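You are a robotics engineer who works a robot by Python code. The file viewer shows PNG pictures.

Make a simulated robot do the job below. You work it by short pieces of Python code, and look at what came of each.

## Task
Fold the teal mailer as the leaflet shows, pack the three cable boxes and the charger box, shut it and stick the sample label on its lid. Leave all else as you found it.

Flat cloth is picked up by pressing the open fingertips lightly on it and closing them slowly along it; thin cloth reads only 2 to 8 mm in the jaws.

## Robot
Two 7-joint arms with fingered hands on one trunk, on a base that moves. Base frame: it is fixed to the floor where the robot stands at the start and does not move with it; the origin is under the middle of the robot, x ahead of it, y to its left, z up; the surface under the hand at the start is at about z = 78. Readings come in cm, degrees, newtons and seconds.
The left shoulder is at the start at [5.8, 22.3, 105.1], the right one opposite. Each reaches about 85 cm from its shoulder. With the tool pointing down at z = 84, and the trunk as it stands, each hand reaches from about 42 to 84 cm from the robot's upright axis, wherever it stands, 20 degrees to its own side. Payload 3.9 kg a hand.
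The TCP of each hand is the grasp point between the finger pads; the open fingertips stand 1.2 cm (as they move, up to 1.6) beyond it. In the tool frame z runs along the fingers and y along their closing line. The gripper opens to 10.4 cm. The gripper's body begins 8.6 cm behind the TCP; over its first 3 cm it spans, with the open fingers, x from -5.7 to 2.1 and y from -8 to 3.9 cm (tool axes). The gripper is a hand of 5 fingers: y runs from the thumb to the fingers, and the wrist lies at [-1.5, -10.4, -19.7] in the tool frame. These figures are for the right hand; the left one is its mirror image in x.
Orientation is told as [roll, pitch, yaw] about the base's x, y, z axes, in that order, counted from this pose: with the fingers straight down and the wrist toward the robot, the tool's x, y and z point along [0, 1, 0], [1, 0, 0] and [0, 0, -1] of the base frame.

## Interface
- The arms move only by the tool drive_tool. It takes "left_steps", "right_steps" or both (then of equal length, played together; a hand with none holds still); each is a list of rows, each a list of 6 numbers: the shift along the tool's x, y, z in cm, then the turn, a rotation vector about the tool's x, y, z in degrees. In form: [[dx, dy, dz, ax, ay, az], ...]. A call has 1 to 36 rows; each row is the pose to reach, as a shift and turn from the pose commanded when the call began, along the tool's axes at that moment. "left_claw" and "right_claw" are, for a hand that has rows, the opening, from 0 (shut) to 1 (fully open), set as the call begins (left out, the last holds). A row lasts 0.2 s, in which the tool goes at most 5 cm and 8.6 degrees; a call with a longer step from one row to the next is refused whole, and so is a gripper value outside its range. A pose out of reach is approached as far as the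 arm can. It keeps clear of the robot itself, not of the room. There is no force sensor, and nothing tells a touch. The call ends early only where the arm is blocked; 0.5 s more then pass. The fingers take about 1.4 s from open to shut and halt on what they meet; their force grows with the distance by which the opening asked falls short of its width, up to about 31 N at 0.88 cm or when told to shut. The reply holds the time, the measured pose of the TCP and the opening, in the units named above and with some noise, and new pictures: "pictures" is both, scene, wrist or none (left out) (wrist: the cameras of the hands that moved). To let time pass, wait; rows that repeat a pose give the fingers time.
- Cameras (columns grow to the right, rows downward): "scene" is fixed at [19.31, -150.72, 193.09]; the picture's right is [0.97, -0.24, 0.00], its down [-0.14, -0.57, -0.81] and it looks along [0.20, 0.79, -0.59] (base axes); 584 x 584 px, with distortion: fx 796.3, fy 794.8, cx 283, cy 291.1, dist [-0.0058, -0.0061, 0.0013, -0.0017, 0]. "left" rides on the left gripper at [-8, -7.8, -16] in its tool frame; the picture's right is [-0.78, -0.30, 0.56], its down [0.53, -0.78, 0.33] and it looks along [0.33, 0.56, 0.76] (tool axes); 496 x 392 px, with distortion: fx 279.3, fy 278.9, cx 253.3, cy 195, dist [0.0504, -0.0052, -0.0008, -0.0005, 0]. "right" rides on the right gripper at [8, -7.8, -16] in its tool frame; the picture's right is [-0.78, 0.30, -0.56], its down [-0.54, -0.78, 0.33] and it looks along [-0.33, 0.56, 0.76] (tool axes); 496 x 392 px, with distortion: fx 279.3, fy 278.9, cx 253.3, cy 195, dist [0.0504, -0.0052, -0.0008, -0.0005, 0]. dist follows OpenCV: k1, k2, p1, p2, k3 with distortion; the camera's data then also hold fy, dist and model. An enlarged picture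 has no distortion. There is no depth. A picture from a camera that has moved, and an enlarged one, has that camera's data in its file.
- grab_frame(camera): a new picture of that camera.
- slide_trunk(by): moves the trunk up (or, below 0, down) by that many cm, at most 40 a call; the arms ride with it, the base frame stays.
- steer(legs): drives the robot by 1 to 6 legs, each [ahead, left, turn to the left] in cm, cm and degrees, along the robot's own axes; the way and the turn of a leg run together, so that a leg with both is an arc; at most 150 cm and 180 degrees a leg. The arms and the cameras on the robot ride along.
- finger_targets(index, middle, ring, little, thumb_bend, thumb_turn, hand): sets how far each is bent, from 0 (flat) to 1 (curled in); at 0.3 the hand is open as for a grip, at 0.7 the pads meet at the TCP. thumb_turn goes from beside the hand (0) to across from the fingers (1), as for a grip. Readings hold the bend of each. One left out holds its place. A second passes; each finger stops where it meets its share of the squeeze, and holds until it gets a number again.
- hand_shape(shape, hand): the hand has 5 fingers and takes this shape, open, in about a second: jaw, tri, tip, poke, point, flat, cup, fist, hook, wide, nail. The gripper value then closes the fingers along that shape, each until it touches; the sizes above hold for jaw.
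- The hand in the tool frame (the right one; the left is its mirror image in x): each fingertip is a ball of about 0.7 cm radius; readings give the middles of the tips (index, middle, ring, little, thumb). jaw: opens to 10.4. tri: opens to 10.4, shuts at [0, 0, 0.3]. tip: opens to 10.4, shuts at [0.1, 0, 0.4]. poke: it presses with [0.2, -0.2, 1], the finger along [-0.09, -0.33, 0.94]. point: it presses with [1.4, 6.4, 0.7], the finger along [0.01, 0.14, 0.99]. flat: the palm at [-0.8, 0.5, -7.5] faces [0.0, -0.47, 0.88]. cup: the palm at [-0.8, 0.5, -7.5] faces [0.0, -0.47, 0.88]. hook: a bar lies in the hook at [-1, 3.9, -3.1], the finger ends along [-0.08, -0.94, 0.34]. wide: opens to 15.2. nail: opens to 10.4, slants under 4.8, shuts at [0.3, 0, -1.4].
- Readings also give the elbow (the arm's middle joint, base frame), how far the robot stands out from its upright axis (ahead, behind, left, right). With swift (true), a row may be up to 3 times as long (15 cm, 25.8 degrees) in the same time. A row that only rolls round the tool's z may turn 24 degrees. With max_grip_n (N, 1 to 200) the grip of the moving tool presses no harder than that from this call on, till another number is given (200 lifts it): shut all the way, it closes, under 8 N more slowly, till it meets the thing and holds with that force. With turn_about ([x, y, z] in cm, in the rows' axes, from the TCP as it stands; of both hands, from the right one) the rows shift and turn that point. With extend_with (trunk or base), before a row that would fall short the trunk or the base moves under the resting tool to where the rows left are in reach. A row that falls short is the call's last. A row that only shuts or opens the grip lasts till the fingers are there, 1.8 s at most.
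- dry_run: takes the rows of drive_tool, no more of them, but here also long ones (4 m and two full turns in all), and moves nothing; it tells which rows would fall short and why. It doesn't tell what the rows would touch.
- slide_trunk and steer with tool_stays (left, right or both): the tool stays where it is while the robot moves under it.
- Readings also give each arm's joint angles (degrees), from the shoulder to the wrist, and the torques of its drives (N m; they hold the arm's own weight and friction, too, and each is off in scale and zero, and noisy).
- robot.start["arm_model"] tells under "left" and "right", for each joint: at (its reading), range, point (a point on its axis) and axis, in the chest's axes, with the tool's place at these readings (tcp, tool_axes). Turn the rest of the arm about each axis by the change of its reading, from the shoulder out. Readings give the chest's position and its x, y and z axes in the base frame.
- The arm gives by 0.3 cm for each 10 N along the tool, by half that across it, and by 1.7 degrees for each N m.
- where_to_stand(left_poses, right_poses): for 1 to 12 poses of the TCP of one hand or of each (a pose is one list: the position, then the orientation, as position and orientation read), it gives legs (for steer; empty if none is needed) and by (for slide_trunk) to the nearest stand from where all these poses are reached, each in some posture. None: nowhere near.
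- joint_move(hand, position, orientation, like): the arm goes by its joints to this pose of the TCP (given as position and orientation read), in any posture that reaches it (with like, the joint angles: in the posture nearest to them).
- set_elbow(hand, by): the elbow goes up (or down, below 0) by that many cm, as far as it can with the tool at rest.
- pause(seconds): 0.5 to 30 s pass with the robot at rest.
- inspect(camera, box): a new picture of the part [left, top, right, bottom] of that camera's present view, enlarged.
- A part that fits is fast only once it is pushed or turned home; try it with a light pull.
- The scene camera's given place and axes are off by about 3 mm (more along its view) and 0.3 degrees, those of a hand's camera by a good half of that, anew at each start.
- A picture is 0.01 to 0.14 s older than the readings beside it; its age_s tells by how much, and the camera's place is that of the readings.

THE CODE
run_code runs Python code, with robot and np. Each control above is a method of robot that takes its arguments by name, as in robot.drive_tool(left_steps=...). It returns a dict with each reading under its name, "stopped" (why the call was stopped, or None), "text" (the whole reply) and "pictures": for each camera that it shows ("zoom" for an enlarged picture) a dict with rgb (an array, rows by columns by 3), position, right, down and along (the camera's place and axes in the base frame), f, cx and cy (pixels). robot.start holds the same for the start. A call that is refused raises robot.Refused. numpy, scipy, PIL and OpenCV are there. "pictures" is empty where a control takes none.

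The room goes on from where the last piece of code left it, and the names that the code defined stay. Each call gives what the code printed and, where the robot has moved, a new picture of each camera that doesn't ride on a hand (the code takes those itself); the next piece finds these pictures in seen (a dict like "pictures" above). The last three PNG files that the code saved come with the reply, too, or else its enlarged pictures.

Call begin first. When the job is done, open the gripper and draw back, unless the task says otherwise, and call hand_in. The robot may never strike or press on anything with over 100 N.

Request:
begin()

```text
The code runs in /workdir/runs/start0.
time: 0.0
left_position: [43.93, 26.28, 103.51]
left_orientation: [-0.1, 0.1, 0.0]
left_opening: 10.4
left_shape: jaw
left_bend: [0.3, 0.3, 0.3, 0.3, 0.3, 0.97]
left_fingertips: [[-0.65, 5.8, 0.21], [1.12, 5.87, 0.41], [2.82, 5.9, 0.05], [4.27, 5.79, -1.83], [0.09, -5.86, 0.22]]
left_joint angles: [86.9, 54.0, -32.4, 123.4, 73.6, -115.2, 51.6]
left_joint torques: [9.42, 1.1, 3.95, -1.03, -0.71, 0.58, -0.01]
left_elbow: [25.87, 48.38, 102.43]
right_position: [51.79, -14.98, 102.81]
right_orientation: [0.0, 0.0, 0.1]
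right_opening: 10.36
right_shape: jaw
right_bend: [0.3, 0.3, 0.3, 0.3, 0.3, 0.97]
right_fingertips: [[0.65, 5.82, 0.24], [-1.12, 5.91, 0.42], [-2.83, 5.89, -0.02], [-4.24, 5.66, -1.9], [0.0, -5.89, 0.15]]
right_joint angles: [99.6, 36.7, -55.6, 108.9, -115.2, 107.6, -120.7]
right_joint torques: [17.6, -0.21, 3.85, -0.24, -0.53, -0.14, 0.1]
right_elbow: [33.23, -40.49, 106.19]
trunk travel left (down, up): [-17.5, 21.6]
robot x, y, heading: [0.32, -0.04, 0.0]
stands out: [59.4, 42.4, 56.2, 48.1]
chest position: [2.0, 0.08, 105.73]
chest axes: [[0.9857, -0.0001, -0.1684], [0.0, 1.0, -0.0005], [0.1684, 0.0005, 0.9857]]
at 0 s; pictures: scene
```

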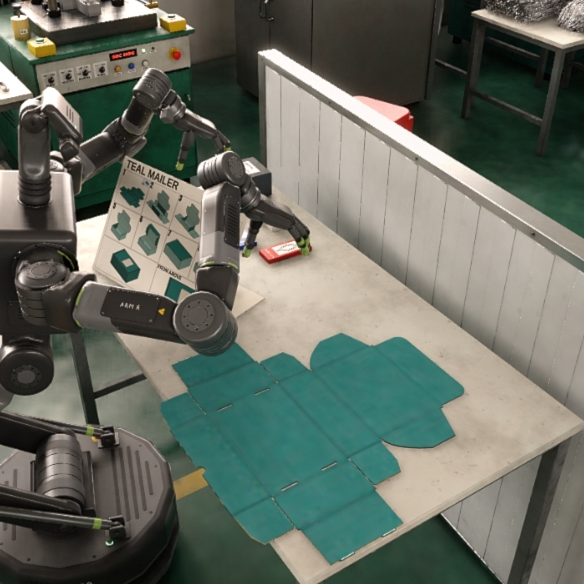

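```python
import numpy as np, json
from PIL import Image
print(robot.start.keys())
print(robot.start['arm_model'])
def save(p,name):
    Image.fromarray(np.asarray(p['rgb']).astype(np.uint8)).save(name)
r=robot.inspect(camera='scene',box=[80,140,240,310]); save(r['pictures']['zoom'],'a.png'); print(r['text'], r['pictures']['zoom']['rgb'].shape)
r=robot.grab_frame(camera='left'); save(r['pictures']['left'],'b.png')
r=robot.grab_frame(camera='right'); save(r['pictures']['right'],'c.png')
print({k:v for k,v in r['pictures']['right'].items() if k!='rgb'})
```

```text
dict_keys(['stopped', 'text', 'time', 'left_position', 'left_orientation', 'left_opening', 'left_shape', 'left_bend', 'left_fingertips', 'left_joint angles', 'left_joint torques', 'left_elbow', 'right_position', 'right_orientation', 'right_opening', 'right_shape', 'right_bend', 'right_fingertips', 'right_joint angles', 'right_joint torques', 'right_elbow', 'trunk travel left (down, up)', 'robot x, y, heading', 'stands out', 'chest position', 'chest axes', 'pictures', 'arm_model'])
{'left': {'at': [86.93, 54.0, -32.44, 123.44, 73.58, -115.24, 51.62], 'range': [[-66.0, 170.0], [-23.0, 147.0], [-147.0, 147.0], [2.0, 144.0], [-164.0, 164.0], [-115.0, 115.0], [-172.0, 172.0]], 'point': [[3.79, 15.3, 0.05], [3.79, 22.25, 0.05], [9.56, 30.2, -0.24], [23.97, 48.12, 0.71], [26.2, 42.26, 8.35], [27.73, 27.67, 22.76], [31.73, 27.68, 18.99]], 'axis': [[0.0001, -1.0, -0.0005], [0.0516, -0.0005, 0.9987], [-0.587, -0.8091, 0.0299], [0.6542, -0.4957, -0.5712], [-0.0745, 0.7093, -0.7009], [-0.537, -0.6208, -0.5712], [-0.7283, -0.0005, 0.6853]], 'slides': [False, False, False, False, False, False, False], 'tcp': [41.36, 26.19, 5.09], 'tool_axes': [[-0.0003, 1.0, 0.0004], [0.9856, 0.0002, 0.1692], [0.1692, 0.0005, -0.9856]]}, 'right':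 {'at': [99.63, 36.72, -55.6, 108.9, -115.25, 107.59, -120.73], 'range': [[-66.0, 170.0], [-23.0, 147.0], [-147.0, 147.0], [2.0, 144.0], [-164.0, 164.0], [-115.0, 115.0], [-172.0, 172.0]], 'point': [[3.79, -15.41, 0.03], [3.79, -22.36, 0.03], [11.56, -28.24, 1.36], [30.46, -40.62, 5.74], [33.3, -33.4, 11.85], [35.64, -16.56, 23.41], [39.65, -16.55, 19.64]], 'axis': [[0.0001, -1.0, -0.0005], [0.1691, 0.0005, -0.9856], [0.7901, -0.5978, 0.1352], [-0.4724, -0.4533, 0.7559], [0.1136, 0.8191, 0.5622], [-0.589, 0.5112, -0.6258], [0.7284, 0.0005, -0.6852]], 'slides': [False, False, False, False, False, False, False], 'tcp': [49.27, -15.05, 5.74], 'tool_axes': [[-0.0001, 1.0, 0.0006], [0.9856, 0.0, 0.1694], [0.1694, 0.0006, -0.9856]]}}
3.43 times; it has an f, cx and cy of its own (584, 584, 3)
{'position': array([ 44.  ,  -6.96, 118.94]), 'right': array([ 0.2977, -0.7757,  0.5566]), 'down': array([-0.7763, -0.536 , -0.3318]), 'along': array([ 0.5557, -0.3333, -0.7616]), 'f': 279.3, 'cx': 253.3, 'cy': 195.0, 'fy': 278.9, 'dist': array([ 0.0504, -0.0052, -0.0008, -0.0005,  0.    ]), 'model': 'radial', 'age_s': 0.115}
at 0 s; pictures: a.png, b.png, c.png
```

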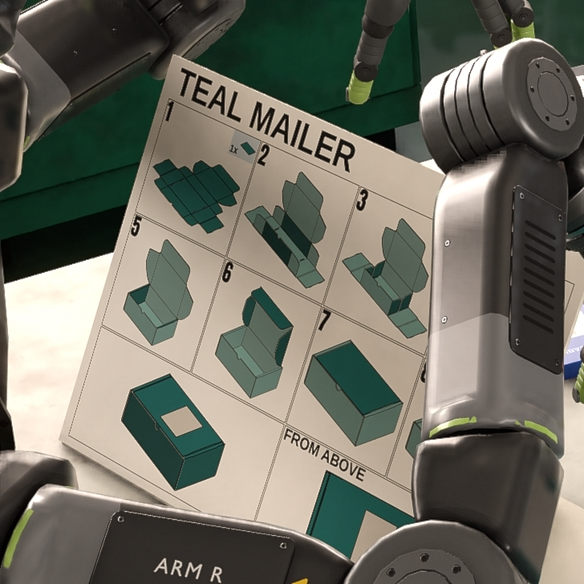

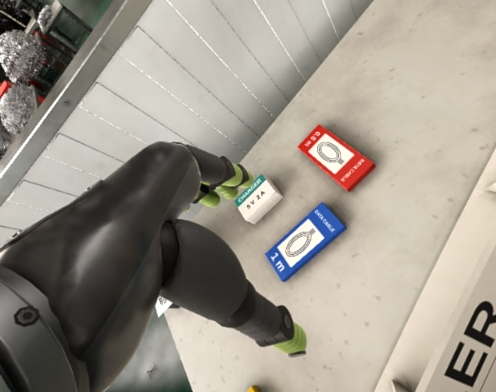

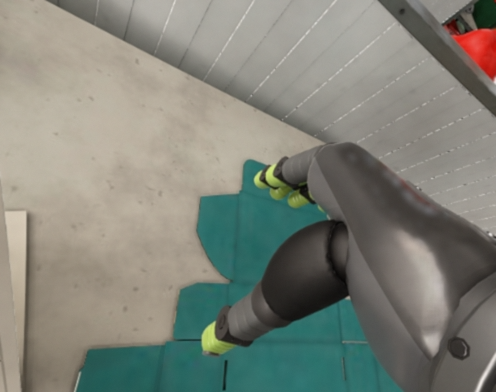

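```python
import cv2, time
from scipy.spatial.transform import Rotation as Rot, Slerp
np.set_printoptions(precision=2,suppress=True,linewidth=160)
R0=np.array([[0,1,0],[1,0,0],[0,0,-1.]]).T
def rpy2R(o): return Rot.from_euler('xyz',o,degrees=True).as_matrix()@R0
def R2rpy(R): return Rot.from_matrix(R@R0.T).as_euler('xyz',degrees=True)
def ray(p,uv):
    K=np.array([[p['f'],0,p['cx']],[0,p.get('fy',p['f']),p['cy']],[0,0,1.]])
    d=np.asarray(p.get('dist',np.zeros(5)),float)
    n=cv2.undistortPoints(np.array([[uv]],float),K,d)[0,0]
    v=n[0]*np.array(p['right'])+n[1]*np.array(p['down'])+np.array(p['along'])
    return np.array(p['position'],float),v/np.linalg.norm(v)
def onz(p,uv,z=78.):
    o,v=ray(p,uv); return o+v*(z-o[2])/v[2]
def proj(p,P):
    P=np.atleast_2d(np.array(P,float))-np.array(p['position'])
    C=np.stack([P@np.array(p['right']),P@np.array(p['down']),P@np.array(p['along'])],1)
    K=np.array([[p['f'],0,p['cx']],[0,p.get('fy',p['f']),p['cy']],[0,0,1.]])
    d=np.asarray(p.get('dist',np.zeros(5)),float)
    return cv2.projectPoints(C,np.zeros(3),np.zeros(3),K,d)[0][:,0]
def tri(obs):
    A=np.zeros((3,3));b=np.zeros(3)
    rs=[ray(p,uv) for p,uv in obs]
    for o,v in rs:
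        M=np.eye(3)-np.outer(v,v);A+=M;b+=M@o
    X=np.linalg.solve(A,b)
    return X,[np.linalg.norm(np.cross(X-o,v)) for o,v in rs]
def zoom(cam,box,name=None):
    p=robot.inspect(camera=cam,box=[int(b) for b in box])['pictures']['zoom']
    if name: save(p,name)
    return p
def grab(cam,name=None):
    p=robot.grab_frame(camera=cam)['pictures'][cam]
    if name: save(p,name)
    return p
def ortho(p,x0,x1,y0,y1,z=78.,s=10,grid=5):
    # top view: image up = +x, image left=+y
    xs=np.arange(x1,x0,-1/s); ys=np.arange(y1,y0,-1/s)
    X,Y=np.meshgrid(xs,ys,indexing='ij')
    P=np.stack([X.ravel(),Y.ravel(),np.full(X.size,z)],1)
    uv=proj(p,P).reshape(X.shape+(2,)).astype(np.float32)
    im=cv2.remap(np.asarray(p['rgb']).astype(np.uint8),uv[...,0],uv[...,1],cv2.INTER_CUBIC)
    im=np.ascontiguousarray(im)
    if grid:
        for x in np.arange(np.ceil(x0/grid)*grid,x1,grid):
            r=int(round((x1-x)*s)); cv2.line(im,(0,r),(8,r),(255,255,0),1); cv2.putText(im,'%g'%x,(9,r+4),0,0.4,(255,255,0),1)
            for y in np.arange(np.ceil(y0/grid)*grid,y1,grid):
                c=int(round((y1-y)*s)); cv2.circle(im,(c,r),1,(255,0,0),-1)
        for y in np.arange(np.ceil(y0/grid)*grid,y1,grid):
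            c=int(round((y1-y)*s)); cv2.line(im,(c,0),(c,8),(255,255,0),1); cv2.putText(im,'%g'%y,(c-12,20),0,0.4,(255,255,0),1)
    return im
def saveim(im,name): Image.fromarray(im).save(name)
pz=zoom('scene',[150,280,480,584],'a.png')
print({k:v for k,v in pz.items() if k!='rgb'},pz['rgb'].shape)
saveim(ortho(pz,15,100,-70,10,78,10),'b.png')
zoom('scene',[200,140,330,280],'c.png');
```

```text
{'position': array([  19.31, -150.72,  193.09]), 'right': array([ 0.97, -0.24,  0.  ]), 'down': array([-0.14, -0.57, -0.81]), 'along': array([ 0.2 ,  0.79, -0.59]), 'f': 1407.1, 'cx': 234.8, 'cy': 46.1, 'age_s': 0.113} (584, 584, 3)
at 0 s; pictures: a.png, b.png, c.png
```

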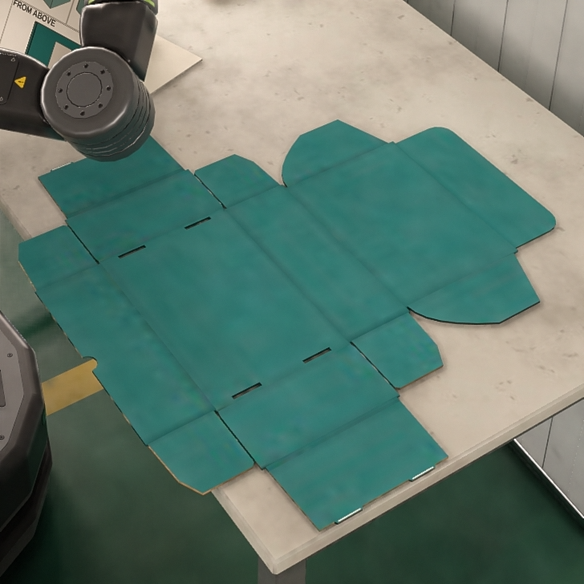

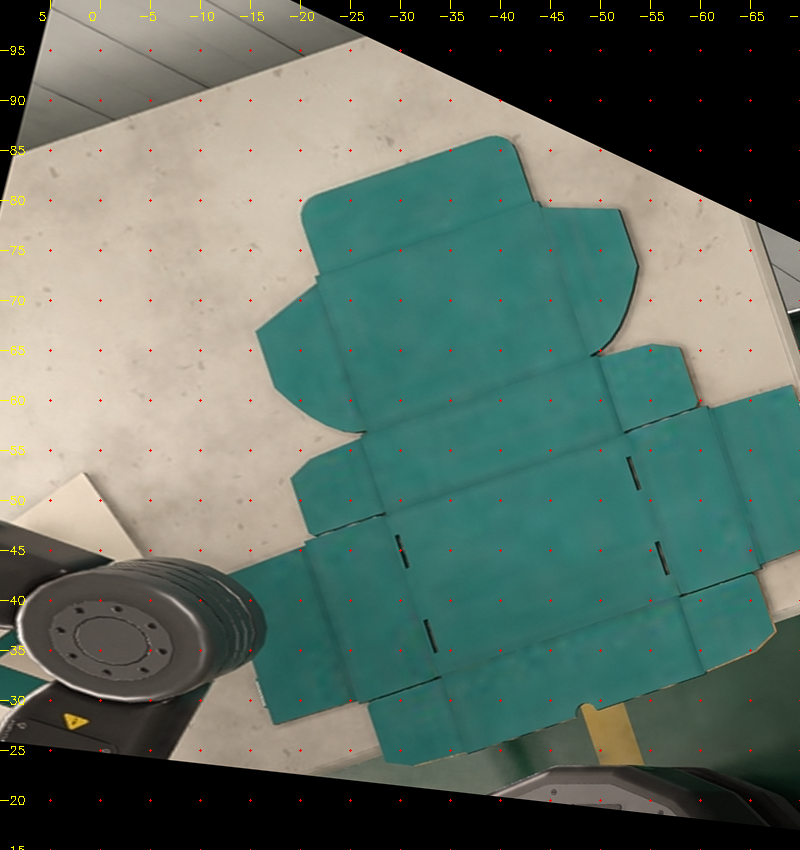

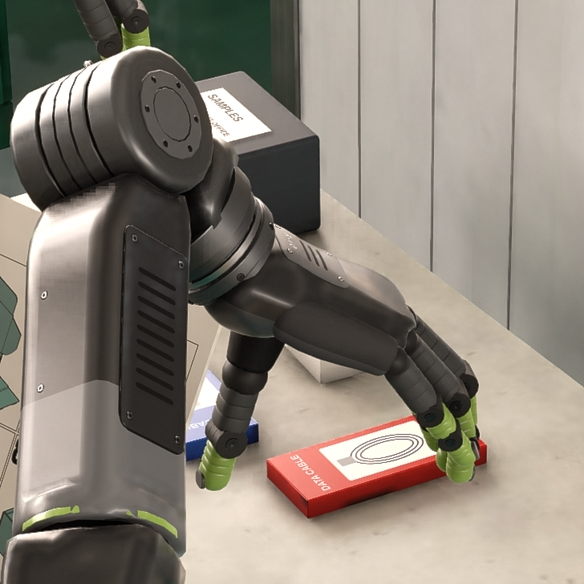

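```python
ps=grab('scene')
print('leaflet bl',onz(ps,(96,268)),'base corner',onz(ps,(263,298)), 'red',onz(ps,(282,252),80))
ST={'r':robot.start}
CMD={}
def upd(r):
    ST['r']=r
    return r
def meas(h):
    r=ST['r']; return np.array(r[h+'_position'],float),rpy2R(r[h+'_orientation'])
def sync(h=None):
    for k in ([h] if h else ['left','right']): CMD[k]=meas(k)
def show(r=None):
    r=r or ST['r']
    print('t',r['time'],'stopped',r['stopped'],'base',r['robot x, y, heading'],'trunk',r['trunk travel left (down, up)'])
    for h in ('left','right'):
        print(' ',h,r[h+'_position'],r[h+'_orientation'],'op',r[h+'_opening'],r[h+'_shape'],'elb',r[h+'_elbow'],'q',r[h+'_joint angles'])
r=upd(robot.slide_trunk(by=20)); show(); print(r['text'])
zoom('scene',[80,140,240,310],'a.png');
grab('left','b.png');
```

```text
leaflet bl [13.84 24.91 78.  ] base corner [52.48  1.81 78.  ] red [61.19 17.63 80.  ]
t 3.1 stopped None base [0.32, -0.04, 0.0] trunk [-37.5, 1.6]
  left [43.83, 26.25, 123.27] [-0.3, -0.2, 0.1] op 10.4 jaw elb [22.89, 46.35, 121.64] q [73.7, 49.1, -32.4, 116.2, 64.7, -112.9, 45.0]
  right [51.85, -14.93, 122.78] [-0.2, 0.3, 0.0] op 10.36 jaw elb [27.89, -40.7, 130.24] q [97.0, 37.3, -69.2, 99.5, -112.9, 95.3, -123.3]
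time: 3.1
left_position: [43.83, 26.25, 123.27]
left_orientation: [-0.3, -0.2, 0.1]
left_opening: 10.4
left_shape: jaw
left_bend: [0.3, 0.3, 0.3, 0.3, 0.3, 0.97]
left_fingertips: [[-0.65, 5.8, 0.21], [1.12, 5.87, 0.41], [2.82, 5.9, 0.05], [4.27, 5.79, -1.83], [0.09, -5.86, 0.22]]
left_joint angles: [73.7, 49.1, -32.4, 116.2, 64.7, -112.9, 45.0]
left_joint torques: [11.01, 1.17, 4.22, -0.46, -0.52, 0.55, -0.01]
left_elbow: [22.89, 46.35, 121.64]
right_position: [51.85, -14.93, 122.78]
right_orientation: [-0.2, 0.3, 0.0]
right_opening: 10.36
right_shape: jaw
right_bend: [0.3, 0.3, 0.3, 0.3, 0.3, 0.97]
right_fingertips: [[0.65, 5.82, 0.24], [-1.12, 5.91, 0.42], [-2.83, 5.89, -0.02], [-4.24, 5.66, -1.9], [0.0, -5.89, 0.15]]
right_joint angles: [97.0, 37.3, -69.2, 99.5, -112.9, 95.3, -123.3]
right_joint torques: [18.19, -1.25, 4.4, -0.92, -0.5, -0.12, 0.04]
right_elbow: [27.89, -40.7, 130.24]
trunk travel left (down, up): [-37.5, 1.6]
robot x, y, heading: [0.32, -0.04, 0.0]
stands out: [59.4, 31.3, 54.5, 48.1]
chest position: [-2.66, -0.03, 126.24]
chest axes: [[1.0, 0.0, -0.003], [0.0, 1.0, -0.0005], [0.003, 0.0005, 1.0]]
at 3 s; pictures: scene, a.png, b.png
```

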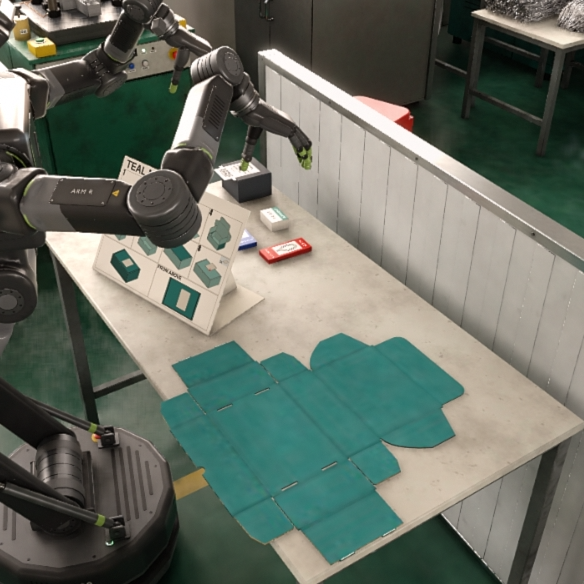

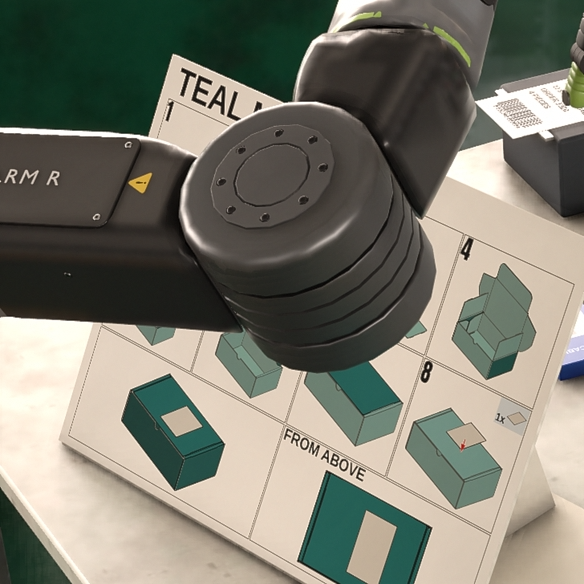

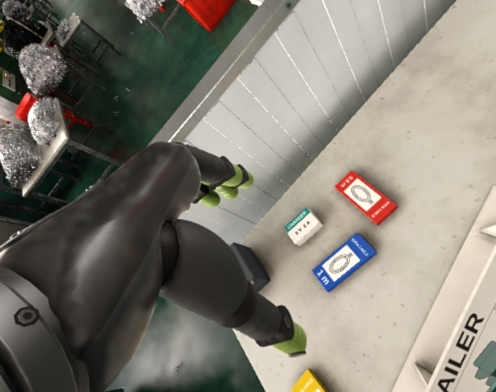

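```python
zoom('scene',[130,235,230,335],'a.png');
zoom('scene',[165,195,262,292],'b.png');
zoom('scene',[200,140,330,270],'c.png');
```

```text
at 3 s; pictures: a.png, b.png, c.png
```

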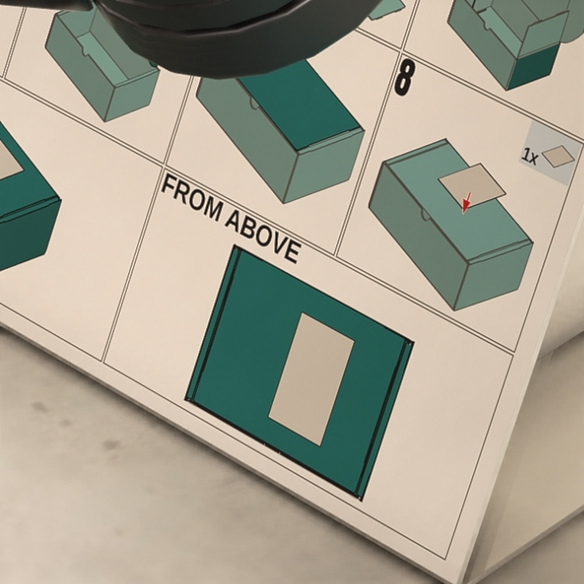

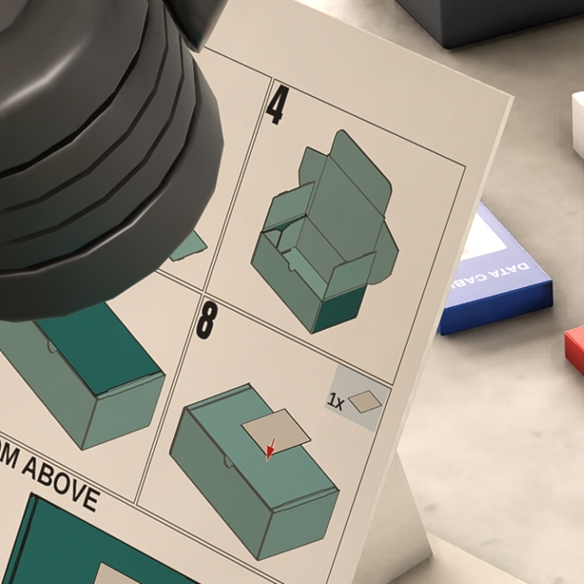

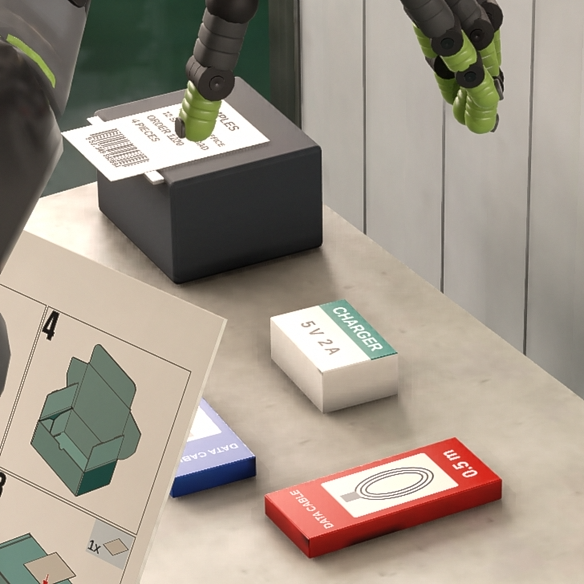

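```python
def rel(c,t):
    p0,Rc=c;p,R=t
    return list(map(float,Rc.T@(np.array(p,float)-p0)))+list(map(float,Rot.from_matrix(Rc.T@R).as_rotvec(degrees=True)))
def ang(Ra,Rb): return np.degrees(Rot.from_matrix(Ra.T@Rb).magnitude())
def lerp(a,b,t):
    rv=Rot.from_matrix(a[1].T@b[1]).as_rotvec()
    return (np.array(a[0],float)*(1-t)+np.array(b[0],float)*t, a[1]@Rot.from_rotvec(rv*t).as_matrix())
def dense(paths,step=3.,astep=7.):
    hs=list(paths); n=len(paths[hs[0]]); cur={h:CMD[h] for h in hs}; out={h:[] for h in hs}
    for i in range(n):
        k=1
        for h in hs:
            t=paths[h][i]
            k=max(k,int(np.ceil(np.linalg.norm(np.array(t[0])-cur[h][0])/step-1e-6)),int(np.ceil(ang(cur[h][1],t[1])/astep-1e-6)))
        for h in hs:
            t=paths[h][i]
            out[h]+=[lerp(cur[h],t,(j+1)/k) for j in range(k)]; cur[h]=(np.array(t[0],float),t[1])
    return out
def go(left=None,right=None,step=3.,astep=7.,lc=None,rc=None,hold=0,quiet=False,**kw):
    paths={}
    for h,p in (('left',left),('right',right)):
        if p is not None: paths[h]=p if isinstance(p,list) else [p]
    d=dense(paths,step,astep)
    for h in d: d[h]+=[d[h][-1]]*hold
    n=len(next(iter(d.values())))
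    for i in range(0,n,36):
        a=dict(kw)
        for h in d: a[h+'_steps']=[rel(CMD[h],t) for t in d[h][i:i+36]]
        if i==0:
            if lc is not None: a['left_claw']=float(lc)
            if rc is not None: a['right_claw']=float(rc)
        r=upd(robot.drive_tool(**a))
        if r['stopped']:
            print('STOPPED',r['stopped']); print(r['text'][:400])
            for h in d: sync(h)
            return False
        for h in d: CMD[h]=d[h][min(i+35,n-1)]
    if not quiet:
        for h in d:
            m=meas(h); print(' ',h,'at',m[0],R2rpy(m[1]),'err',m[0]-CMD[h][0],'%.1f deg'%ang(m[1],CMD[h][1]),'op',r[h+'_opening'])
    return True
def dry(left=None,right=None):
    a={}
    for h,p in (('left',left),('right',right)):
        if p is not None:
            p=p if isinstance(p,list) else [p]
            a[h+'_steps']=[rel(CMD[h],t) for t in p]
    r=robot.dry_run(**a); return r['text']
def P(p,o): return (np.array(p,float),rpy2R(o))
sync()
t=P([30,-50,122],[0,0,-80])
print(dry(right=t))
```

```text
right hand would fall short: row 1 (row 1: joint 1, 6 at its end (1 is at the shoulder); short by 4.2 cm and 8.0 degrees; another posture of the arm reaches the last pose; with extend_with the robot looks for a place from which the rows are in reach)
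right fingertips at the last pose, as now bent (base frame): [[31.4, -55.7, 121.7], [29.8, -56.1, 121.5], [28.1, -56.4, 121.9], [26.6, -56.4, 123.8], [28.8, -44.2, 121.8]]
at 3 s; pictures: scene
```

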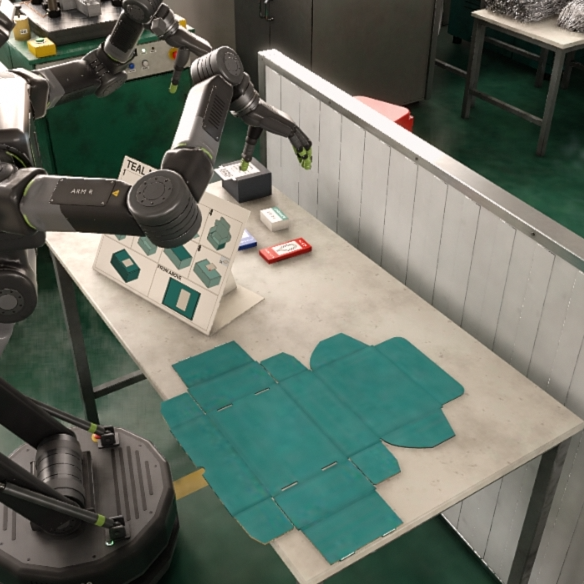

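```python
for t in [P([25,-65,122],[0,0,-70]),P([15,-70,122],[0,0,-80]),P([30,-65,122],[0,0,-60])]:
    print(dry(right=t)[:200])
```

```text
every row is in reach
right fingertips at the last pose, as now bent (base frame): [[27.4, -70.3, 121.6], [25.8, -71.0, 121.5], [24.2, -71.6, 121.9], [22.7, -71.9, 123.8], [22.8, -59.5, 121.7]]
every row is in reach
right fingertips at the last pose, as now bent (base frame): [[16.4, -75.7, 121.5], [14.7, -76.1, 121.4], [13.1, -76.4, 121.8], [11.6, -76.4, 123.7], [13.8, -64.2, 121.6]]
every row is in reach
right fingertips at the last pose, as now bent (base frame): [[33.2, -69.8, 121.6], [31.8, -70.7, 121.5], [30.3, -71.6, 121.9], [28.9, -72.2, 123.8], [26.9, -59.9, 121.7]]
at 3 s; pictures: scene
```

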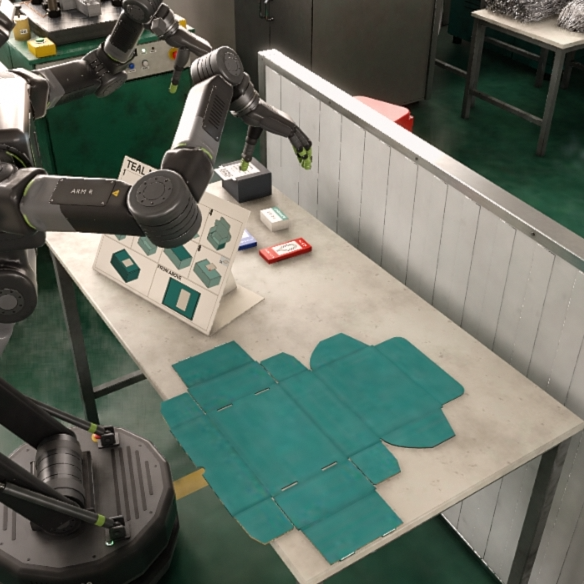

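```python
go(right=[P([50,-42,123],[0,0,-30]),P([30,-65,122],[0,0,-60]),P([15,-70,122],[0,0,-80])],step=4.5,astep=8)
grab('right','a.png')
zoom('scene',[110,160,210,260],'b.png');
zoom('scene',[95,200,195,300],'c.png'); show()
```

```text
right at [ 14.82 -69.93 121.77] [  0.5   0.3 -79.9] err [-0.18  0.07 -0.23] 0.6 deg op 10.36
t 8.0 stopped None base [0.32, -0.04, 0.0] trunk [-37.5, 1.6]
  left [43.72, 26.12, 123.71] [-0.1, 0.0, 0.0] op 10.4 jaw elb [23.11, 46.52, 121.89] q [74.3, 49.1, -33.0, 115.9, 64.9, -112.8, 45.0]
  right [14.82, -69.93, 121.77] [0.5, 0.3, -79.9] op 10.36 jaw elb [-13.12, -51.84, 125.53] q [95.0, 118.6, -62.8, 103.8, -118.1, 101.7, -126.6]
at 8 s; pictures: scene, a.png, b.png, c.png
```

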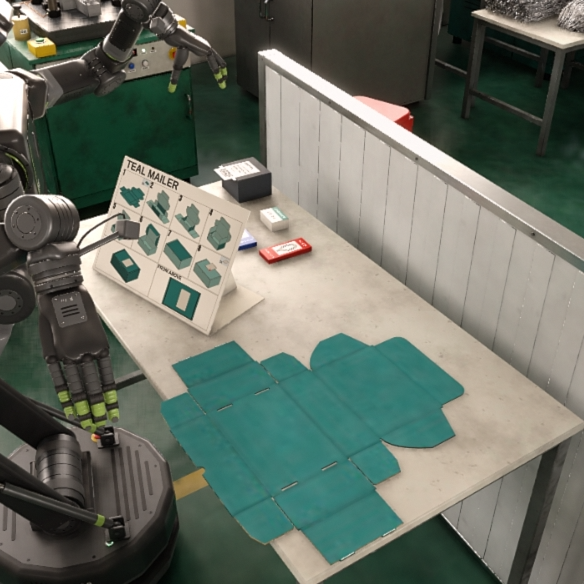

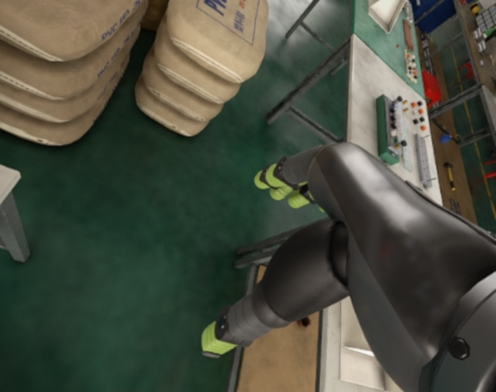

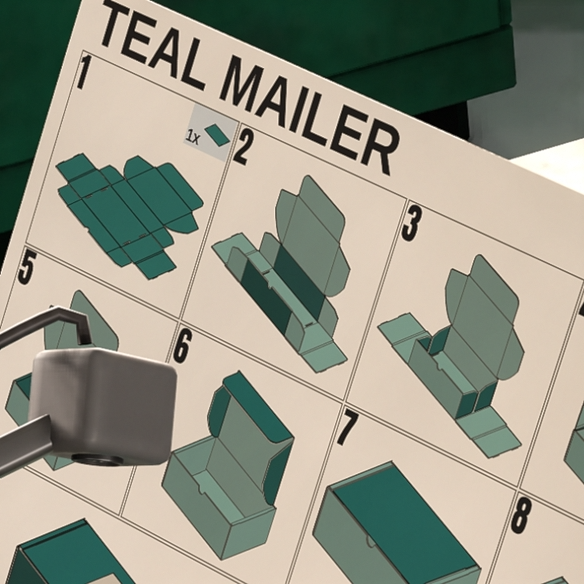

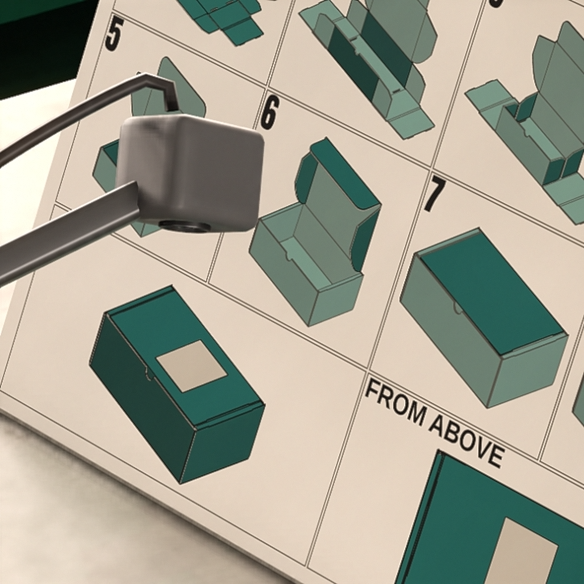

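```python
pr=grab('right')
for uv in [(237,262),(268,122),(20,262),(180,135),(60,145),(232,390)]:
    print(uv,onz(pr,uv,0))
for uv in [(352,37),(323,390),(335,250),(440,200)]:
    print(uv,onz(pr,uv,75),onz(pr,uv,85))
saveim(ortho(pr,-100,80,-200,-20,0,4,20),'a.png')
ps=grab('scene')
# table corners
for uv in [(298,583),(583,424),(48,235),(270,185),(108,320),(270,548)]: print(uv,onz(ps,uv,78))
zoom('scene',[100,150,260,340],'b.png');
zoom('scene',[205,150,285,215],'c.png');
```

```text
(237, 262) [ -33.04 -126.12    0.  ]
(268, 122) [   1.43 -230.19    0.  ]
(20, 262) [ 42.1  -71.23   0.  ]
(180, 135) [  37.55 -164.91    0.  ]
(60, 145) [  68.44 -115.53    0.  ]
(232, 390) [-62.59 -75.36   0.  ]
(352, 37) [   3.7  -241.24   75.  ] [   6.48 -212.63   85.  ]
(323, 390) [-41.52 -79.08  75.  ] [-31.56 -76.22  85.  ]
(335, 250) [ -31.9  -116.78   75.  ] [ -23.47 -107.93   85.  ]
(440, 200) [ -87.25 -194.39   75.  ] [ -70.03 -173.22   85.  ]
(298, 583) [ 40.52 -76.23  78.  ]
(583, 424) [105.27 -55.31  78.  ]
(48, 235) [ 2.08 44.4  78.  ]
(270, 185) [67.4 57.5 78. ]
(108, 320) [15.3   2.17 78.  ]
(270, 548) [ 37.63 -68.53  78.  ]
at 8 s; pictures: a.png, b.png, c.png
```

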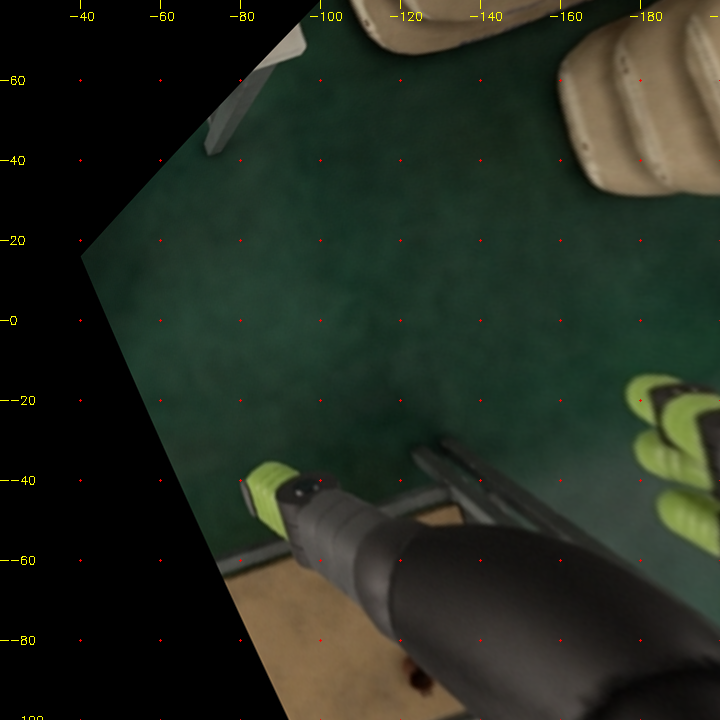

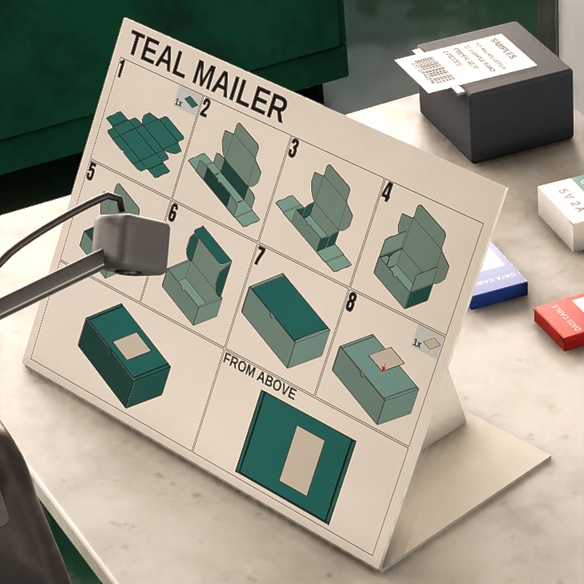

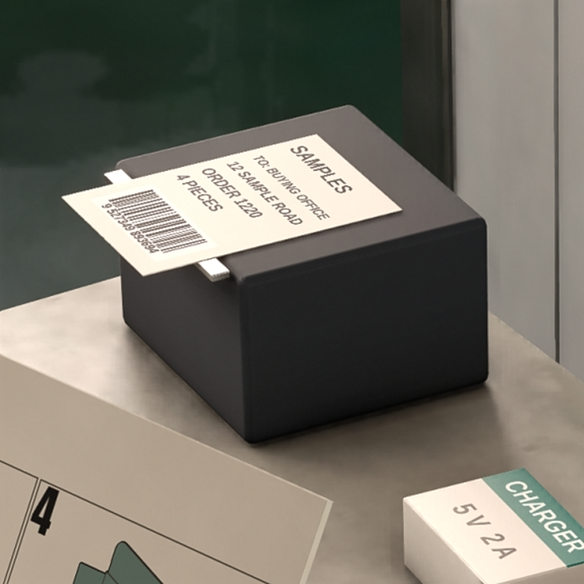

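```python
import datetime; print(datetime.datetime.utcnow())
FT={}
for b in [0,0.15,0.3,0.45,0.6,0.7,0.85,1.0]:
    r=upd(robot.finger_targets(index=b,middle=b,ring=b,little=b,thumb_bend=0,thumb_turn=0,hand='right'))
    FT[b]=np.array(r['right_fingertips']); print(b,r['right_bend'],r['right_fingertips'])
    if b==0: zoom('scene',[0,200,240,440],'a.png')
r=upd(robot.finger_targets(index=0,middle=0,ring=0,little=0,hand='right'))
TH={}
for tt in [0,0.5,1.0]:
  for tb in [0,0.3,0.6,1.0]:
    r=upd(robot.finger_targets(thumb_bend=tb,thumb_turn=tt,hand='right'))
    TH[(tt,tb)]=np.array(r['right_fingertips'][4]); print(tt,tb,r['right_bend'],r['right_fingertips'][4])
for s in ['tri','tip','poke','point','flat','cup','fist','hook','wide','nail','jaw']:
    r=upd(robot.hand_shape(shape=s,hand='right')); print(s,r['right_opening'],r['right_bend'],r['right_fingertips'])
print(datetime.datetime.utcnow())
```

```text
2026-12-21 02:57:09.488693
0 [0.17, 0.04, 0.0, 0.1, 0.07, 0.58] [[1.0, 7.64, -0.64], [-1.1, 10.1, -1.44], [-3.19, 9.67, -2.26], [-5.11, 7.0, -2.92], [5.71, -7.5, -2.01]]
0.15 [0.15, 0.15, 0.15, 0.14, 0.07, 0.07] [[0.98, 7.85, -0.81], [-0.98, 8.41, -0.26], [-2.99, 8.0, -0.91], [-4.71, 6.76, -2.75], [10.51, -5.04, -7.93]]
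0.3 [0.3, 0.29, 0.3, 0.29, 0.05, 0.0] [[0.62, 5.89, 0.25], [-1.0, 5.95, 0.37], [-2.82, 6.04, -0.1], [-4.34, 5.64, -1.95], [10.71, -4.48, -8.91]]
0.45 [0.43, 0.45, 0.45, 0.45, 0.05, 0.0] [[0.62, 4.24, 0.39], [-1.09, 3.93, 0.46], [-2.72, 4.01, 0.0], [-4.33, 4.2, -1.3], [10.71, -4.48, -8.91]]
0.6 [0.6, 0.6, 0.6, 0.47, 0.05, 0.0] [[0.63, 1.98, 0.49], [-1.01, 2.04, 0.43], [-2.77, 2.12, 0.14], [-4.75, 3.69, -1.11], [10.71, -4.48, -8.91]]
0.7 [0.69, 0.7, 0.7, 0.57, 0.04, 0.0] [[0.62, 0.71, 0.37], [-1.1, 0.67, 0.33], [-2.66, 0.81, 0.01], [-4.09, 2.21, -0.85], [10.71, -4.48, -8.91]]
0.85 [0.78, 0.82, 0.82, 0.68, 0.04, 0.0] [[0.49, -1.06, -0.91], [-0.98, -1.34, -1.98], [-2.53, -1.52, -2.31], [-4.04, 0.84, -1.01], [10.71, -4.48, -8.91]]
1.0 [0.87, 0.95, 0.95, 0.76, 0.04, 0.0] [[0.45, -1.77, -3.21], [-0.92, -1.5, -4.78], [-2.36, -1.91, -5.41], [-4.04, -0.84, -1.74], [10.71, -4.48, -8.91]]
0 0 [0.05, 0.18, 0.22, 0.2, 0.04, 0.0] [10.71, -4.48, -8.91]
0 0.3 [0.0, 0.01, 0.02, 0.0, 0.29, 0.01] [10.79, -2.76, -8.01]
0 0.6 [0.0, 0.0, 0.01, 0.0, 0.39, 0.11] [9.88, 0.1, -6.75]
0 1.0 [0.0, 0.0, 0.01, 0.0, 1.0, 0.11] [4.03, 4.26, -5.17]
0.5 0 [0.0, 0.0, 0.01, 0.0, 0.0, 0.37] [7.98, -7.03, -3.76]
0.5 0.3 [0.0, 0.0, 0.01, 0.0, 0.3, 0.49] [7.18, -5.61, -2.11]
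0.5 0.6 [0.0, 0.0, 0.01, 0.0, 0.32, 0.43] [6.8, -3.69, -1.43]
0.5 1.0 [0.0, 0.0, 0.01, 0.0, 1.0, 0.25] [3.41, 3.62, -3.58]
1.0 0 [0.0, 0.0, 0.01, 0.0, 0.03, 0.49] [6.51, -7.39, -2.65]
1.0 0.3 [0.0, 0.0, 0.01, 0.0, 0.32, 1.0] [0.13, -5.94, 0.08]
1.0 0.6 [0.0, 0.0, 0.01, 0.0, 0.32, 1.0] [-0.16, -3.34, 0.61]
1.0 1.0 [0.0, 0.0, 0.01, 0.0, 0.8, 0.79] [0.74, 2.13, -0.81]
tri 9.74 [0.31, 0.29, 0.92, 0.92, 0.2, 0.96] [[0.91, 5.98, 0.18], [-0.96, 6.05, 0.4], [-2.56, -0.65, -4.97], [-3.71, -0.72, -5.52], [0.12, -5.48, 0.36]]
tip 9.29 [0.31, 0.92, 0.95, 0.96, 0.35, 0.98] [[0.09, 5.77, 0.17], [-0.87, -0.21, -4.6], [-2.46, -0.7, -5.44], [-3.56, -0.77, -6.12], [0.03, -5.89, 0.24]]
poke 0.0 [0.68, 0.92, 0.93, 0.92, 1.0, 0.91] [[0.08, 0.41, 0.38], [-0.8, -0.24, -4.49], [-2.53, -0.74, -5.23], [-3.79, -0.93, -5.57], [1.32, 0.2, -3.78]]
point 0.0 [0.26, 0.96, 0.98, 0.95, 1.0, 0.57] [[1.4, 6.79, -0.17], [-0.98, -0.83, -5.22], [-2.43, -1.02, -5.93], [-3.82, -1.1, -5.99], [1.8, 3.37, -2.74]]
flat 9.59 [0.01, 0.03, 0.05, 0.18, 0.33, 0.22] [[1.17, 9.43, -2.33], [-1.12, 10.12, -1.53], [-3.17, 9.2, -2.01], [-5.48, 6.5, -2.57], [4.14, 5.62, -4.71]]
cup 5.97 [0.0, 0.0, 0.0, 0.0, 0.33, 0.19] [[1.85, 9.94, -2.81], [-1.02, 10.99, -2.4], [-3.86, 10.12, -2.79], [-6.32, 7.47, -3.65], [5.1, 4.31, -3.53]]
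fist 0.02 [0.97, 0.99, 0.96, 0.95, 0.89, 0.64] [[0.56, -0.62, -5.28], [-1.03, -0.81, -5.49], [-2.59, -0.99, -5.71], [-3.77, -1.0, -5.94], [2.26, 1.98, -1.94]]
hook 4.01 [0.55, 0.52, 0.55, 0.61, 0.77, 0.16] [[0.79, 3.58, -1.39], [-0.99, 3.75, -0.98], [-2.88, 3.31, -1.44], [-4.83, 2.75, -2.73], [4.7, 5.0, -4.2]]
wide 12.8 [0.16, 0.18, 0.17, 0.01, 0.0, 0.77] [[0.59, 7.98, -1.31], [-1.08, 8.02, -1.13], [-2.76, 7.82, -1.43], [-4.54, 7.53, -3.47], [0.8, -7.73, -0.86]]
nail 9.19 [0.31, 0.92, 0.93, 0.92, 0.35, 0.97] [[0.1, 5.88, 0.17], [-0.87, -0.32, -4.48], [-2.62, -0.72, -5.18], [-3.7, -0.93, -5.46], [0.06, -6.01, 0.12]]
jaw 9.13 [0.32, 0.35, 0.34, 0.39, 0.35, 0.98] [[0.65, 5.82, 0.2], [-1.13, 5.36, 0.43], [-2.8, 5.46, 0.06], [-4.47, 4.74, -1.36], [0.04, -5.96, 0.02]]
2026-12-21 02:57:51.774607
at 48 s; pictures: scene, a.png
```

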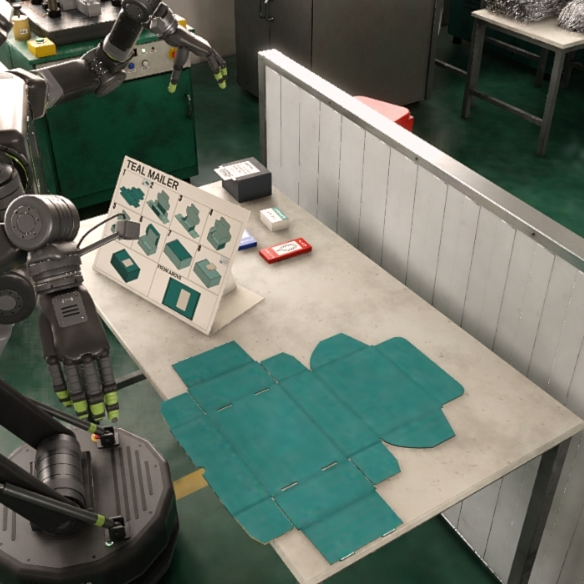

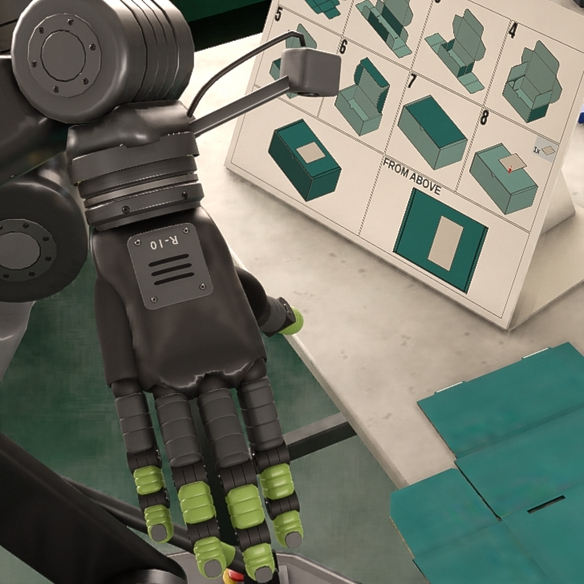

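```python
pr1=grab('right','a.png')
t=P([-8,-68,122],[0,0,-110])
print(dry(right=t)[:200])
t=P([0,-70,122],[0,0,-100])
print(dry(right=t)[:200])
t=P([38,-62,122],[0,0,-65])
print(dry(right=t)[:200])
go(right=t,step=4.5,astep=8)
pr2=grab('right','b.png')
```

```text
every row is in reach
right fingertips at the last pose, as now bent (base frame): [[-9.6, -73.7, 121.5], [-11.2, -73.2, 121.3], [-12.8, -72.8, 121.6], [-14.2, -72.0, 123.6], [-6.1, -62.4, 121.6]]
every row is in reach
right fingertips at the last pose, as now bent (base frame): [[-0.6, -75.9, 121.5], [-2.3, -75.7, 121.3], [-3.9, -75.5, 121.6], [-5.4, -74.9, 123.6], [0.9, -64.2, 121.7]]
every row is in reach
right fingertips at the last pose, as now bent (base frame): [[40.8, -67.1, 121.8], [39.3, -67.9, 121.6], [37.9, -68.6, 121.8], [36.3, -69.1, 123.8], [35.3, -56.6, 121.9]]
  right at [ 37.93 -62.04 121.91] [  0.2   0.1 -64.9] err [-0.07 -0.04 -0.09] 0.2 deg op 9.41
at 52 s; pictures: scene, a.png, b.png
```

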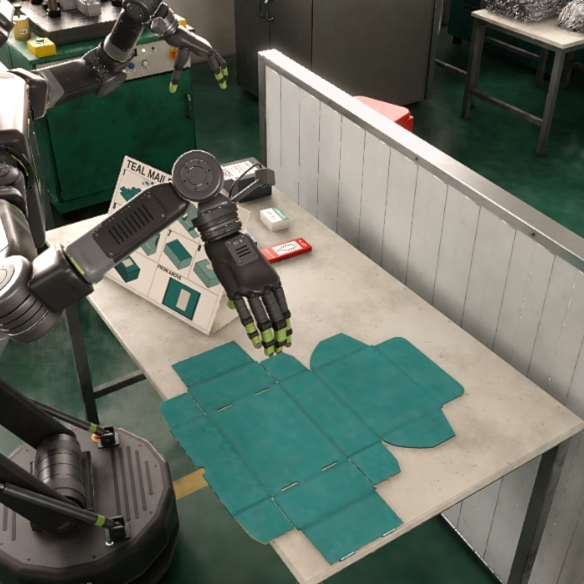

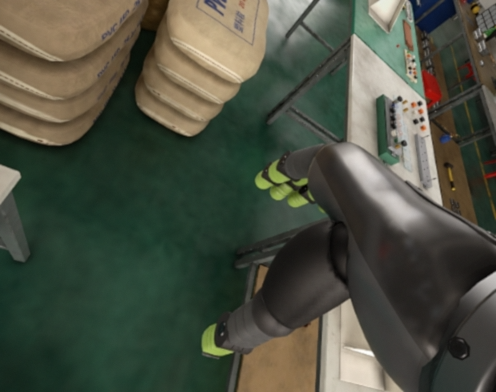

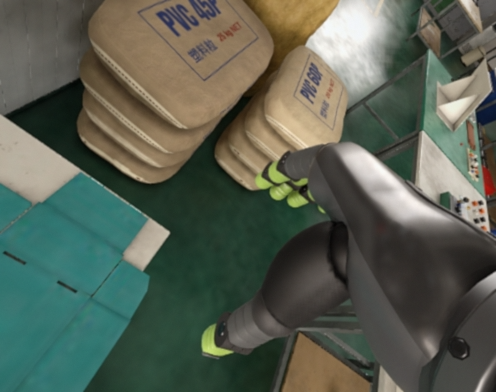

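```python
TA=np.radians(18.0); Ut=np.array([np.cos(TA),np.sin(TA),0]); Vt=np.array([-np.sin(TA),np.cos(TA),0])
def UV(p): return np.array([p@Ut,p@Vt,p[2]])
def XY(u,v,z): return u*Ut+v*Vt+np.array([0,0,z])
X,e=tri([(pr1,(352,35)),(pr2,(420,131))]); print(X,UV(X),e)
for z in (72,75,78,80):
    print(z,[UV(onz(pr1,uv,z)) for uv in [(352,36),(323,390)]],UV(onz(pr2,(420,131),z)))
X,e=tri([(pr1,(21,173)),(pr2,(170,233))]); print(X,UV(X),e)
X,e=tri([(pr1,(21,173)),(pr2,(170,233)),(ps,(299,583))]); print(X,UV(X),e)
pz=zoom('right',[0,150,200,350],'a.png')
ps2=zoom('scene',[250,440,394,584],'b.png')
```

```text
[   5.19 -233.69   78.03] [ -67.27 -223.86   78.03] [np.float64(0.14679712650493257), np.float64(0.14679712650490978)]
72 [array([ -74.38, -239.37,   72.  ]), array([-67.  , -62.29,  72.  ])] [ -76.18 -239.63   72.  ]
75 [array([ -70.94, -231.43,   75.  ]), array([-63.89, -62.39,  75.  ])] [ -71.65 -231.58   75.  ]
78 [array([ -67.5 , -223.48,   78.  ]), array([-60.79, -62.5 ,  78.  ])] [ -67.12 -223.53   78.  ]
80 [array([ -65.21, -218.19,   80.  ]), array([-58.72, -62.57,  80.  ])] [ -64.1  -218.16   80.  ]
[ 41.55 -76.63  77.4 ] [ 15.84 -85.72  77.4 ] [np.float64(0.024733103726178127), np.float64(0.024733103726230415)]
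[ 41.17 -76.36  78.1 ] [ 15.56 -85.35  78.1 ] [np.float64(0.13695813747934402), np.float64(0.39214202102518764), np.float64(0.512728125519659)]
at 55 s; pictures: a.png, b.png
```

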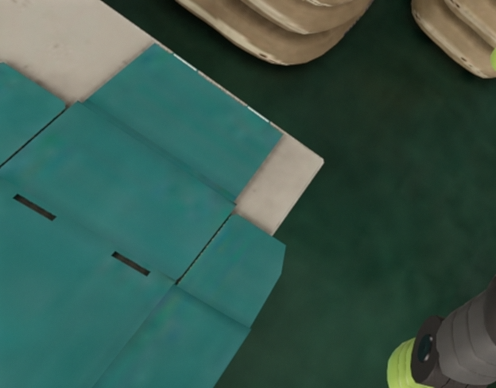

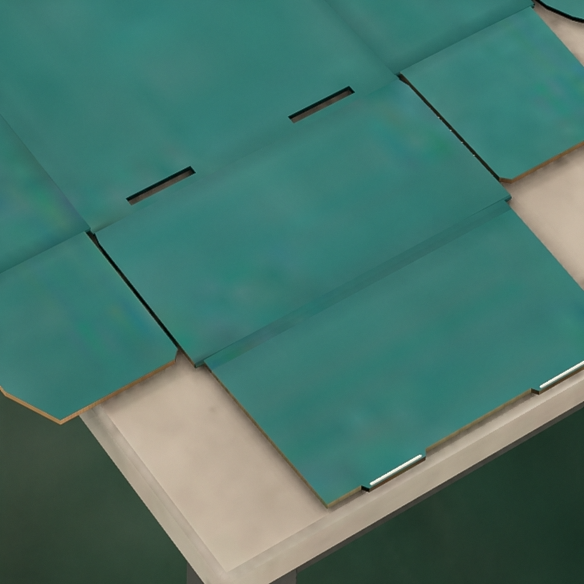

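```python
from scipy.optimize import least_squares
bl=onz(ps,(94,268),78); br=onz(ps,(208,335),78); print(bl,br,np.linalg.norm(bl-br))
e=(br-bl)/np.linalg.norm(br-bl); n=np.array([-e[1],e[0],0])
def f(x):
    o=x[0]*n+np.array([0,0,x[1]])
    return (proj(ps,[bl+o,br+o])-np.array([(126,155),(251,211)])).ravel()
s=least_squares(f,[5,30]); print(s.x,s.fun)
o=s.x[0]*n+np.array([0,0,s.x[1]])
LEAF=[bl,br,br+o,bl+o]
print([UV(p) for p in LEAF], UV(onz(ps,(264,298),78)))
# wall top
for uv in [(265,50),(583,265)]:
    for z in (115,120,125): print(uv,z,UV(onz(ps,uv,z)))
print(UV(onz(ps,(583,424),78)),UV(onz(ps,(300,203),78)))
```

```text
[13.34 25.04 78.  ] [37.09 -9.06 78.  ] 41.54965313957036
[14.88 26.33] [ 1.33  0.35 -1.43 -0.44]
[array([20.43, 19.69, 78.  ]), array([ 32.48, -20.08,  78.  ]), array([ 46.72, -15.76, 104.33]), array([ 34.67,  24.  , 104.33])] [ 50.68 -14.62  78.  ]
(265, 50) 115 [ 87.7   45.48 115.  ]
(265, 50) 120 [ 80.28  33.01 120.  ]
(265, 50) 125 [ 72.85  20.53 125.  ]
(583, 265) 115 [ 77.86 -79.24 115.  ]
(583, 265) 120 [ 71.07 -83.73 120.  ]
(583, 265) 125 [ 64.28 -88.22 125.  ]
[ 83.02 -85.13  78.  ] [83.57 19.85 78.  ]
at 55 s; pictures: none, as the robot has not moved
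```

```python
go(right=P([46,-26,123],[0,0,0]),step=4.5,astep=8,rc=1)
def base():
    return np.array(ST['r']['robot x, y, heading'],float)
def drive(u,v,hd,**kw):
    # turn on the spot, then go straight
    b=base(); legs=[]
    if abs(hd-b[2])>0.4: legs.append([0,0,float(hd-b[2])]); a=np.radians(hd)
    else: a=np.radians(b[2])
    d=XY(u,v,0)[:2]-b[:2]
    legs.append([float(d@[np.cos(a),np.sin(a)]),float(d@[-np.sin(a),np.cos(a)]),0])
    r=upd(robot.steer(legs=legs,**kw)); 
    if 'tool_stays' not in kw: sync()
    b=base(); print('base UV',UV(np.array([b[0],b[1],0]))[:2],b[2],r['stopped'],r['stands out'])
drive(-14,-57,18.5); show()
grab('left','a.png');grab('right','b.png');
```

```text
right at [ 45.94 -26.04 123.01] [ 0.2 -0.1  0.1] err [-0.06 -0.04  0.01] 0.2 deg op 9.41
base UV [-14.34 -57.63] 18.1 None [53.5, 31.8, 54.5, 56.5]
t 64.5 stopped None base [4.17, -59.24, 18.1] trunk [-37.1, 2.1]
  left [37.48, -20.41, 123.53] [-0.3, 0.1, 18.4] op 10.4 jaw elb [11.41, -8.17, 121.58] q [75.2, 48.7, -32.9, 115.3, 65.1, -113.5, 44.8]
  right [55.72, -69.47, 123.13] [0.0, 0.1, 18.3] op 9.41 jaw elb [38.19, -99.8, 127.88] q [94.4, 57.7, -61.7, 111.9, -105.7, 95.8, -130.9]
at 65 s; pictures: scene, a.png, b.png
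```

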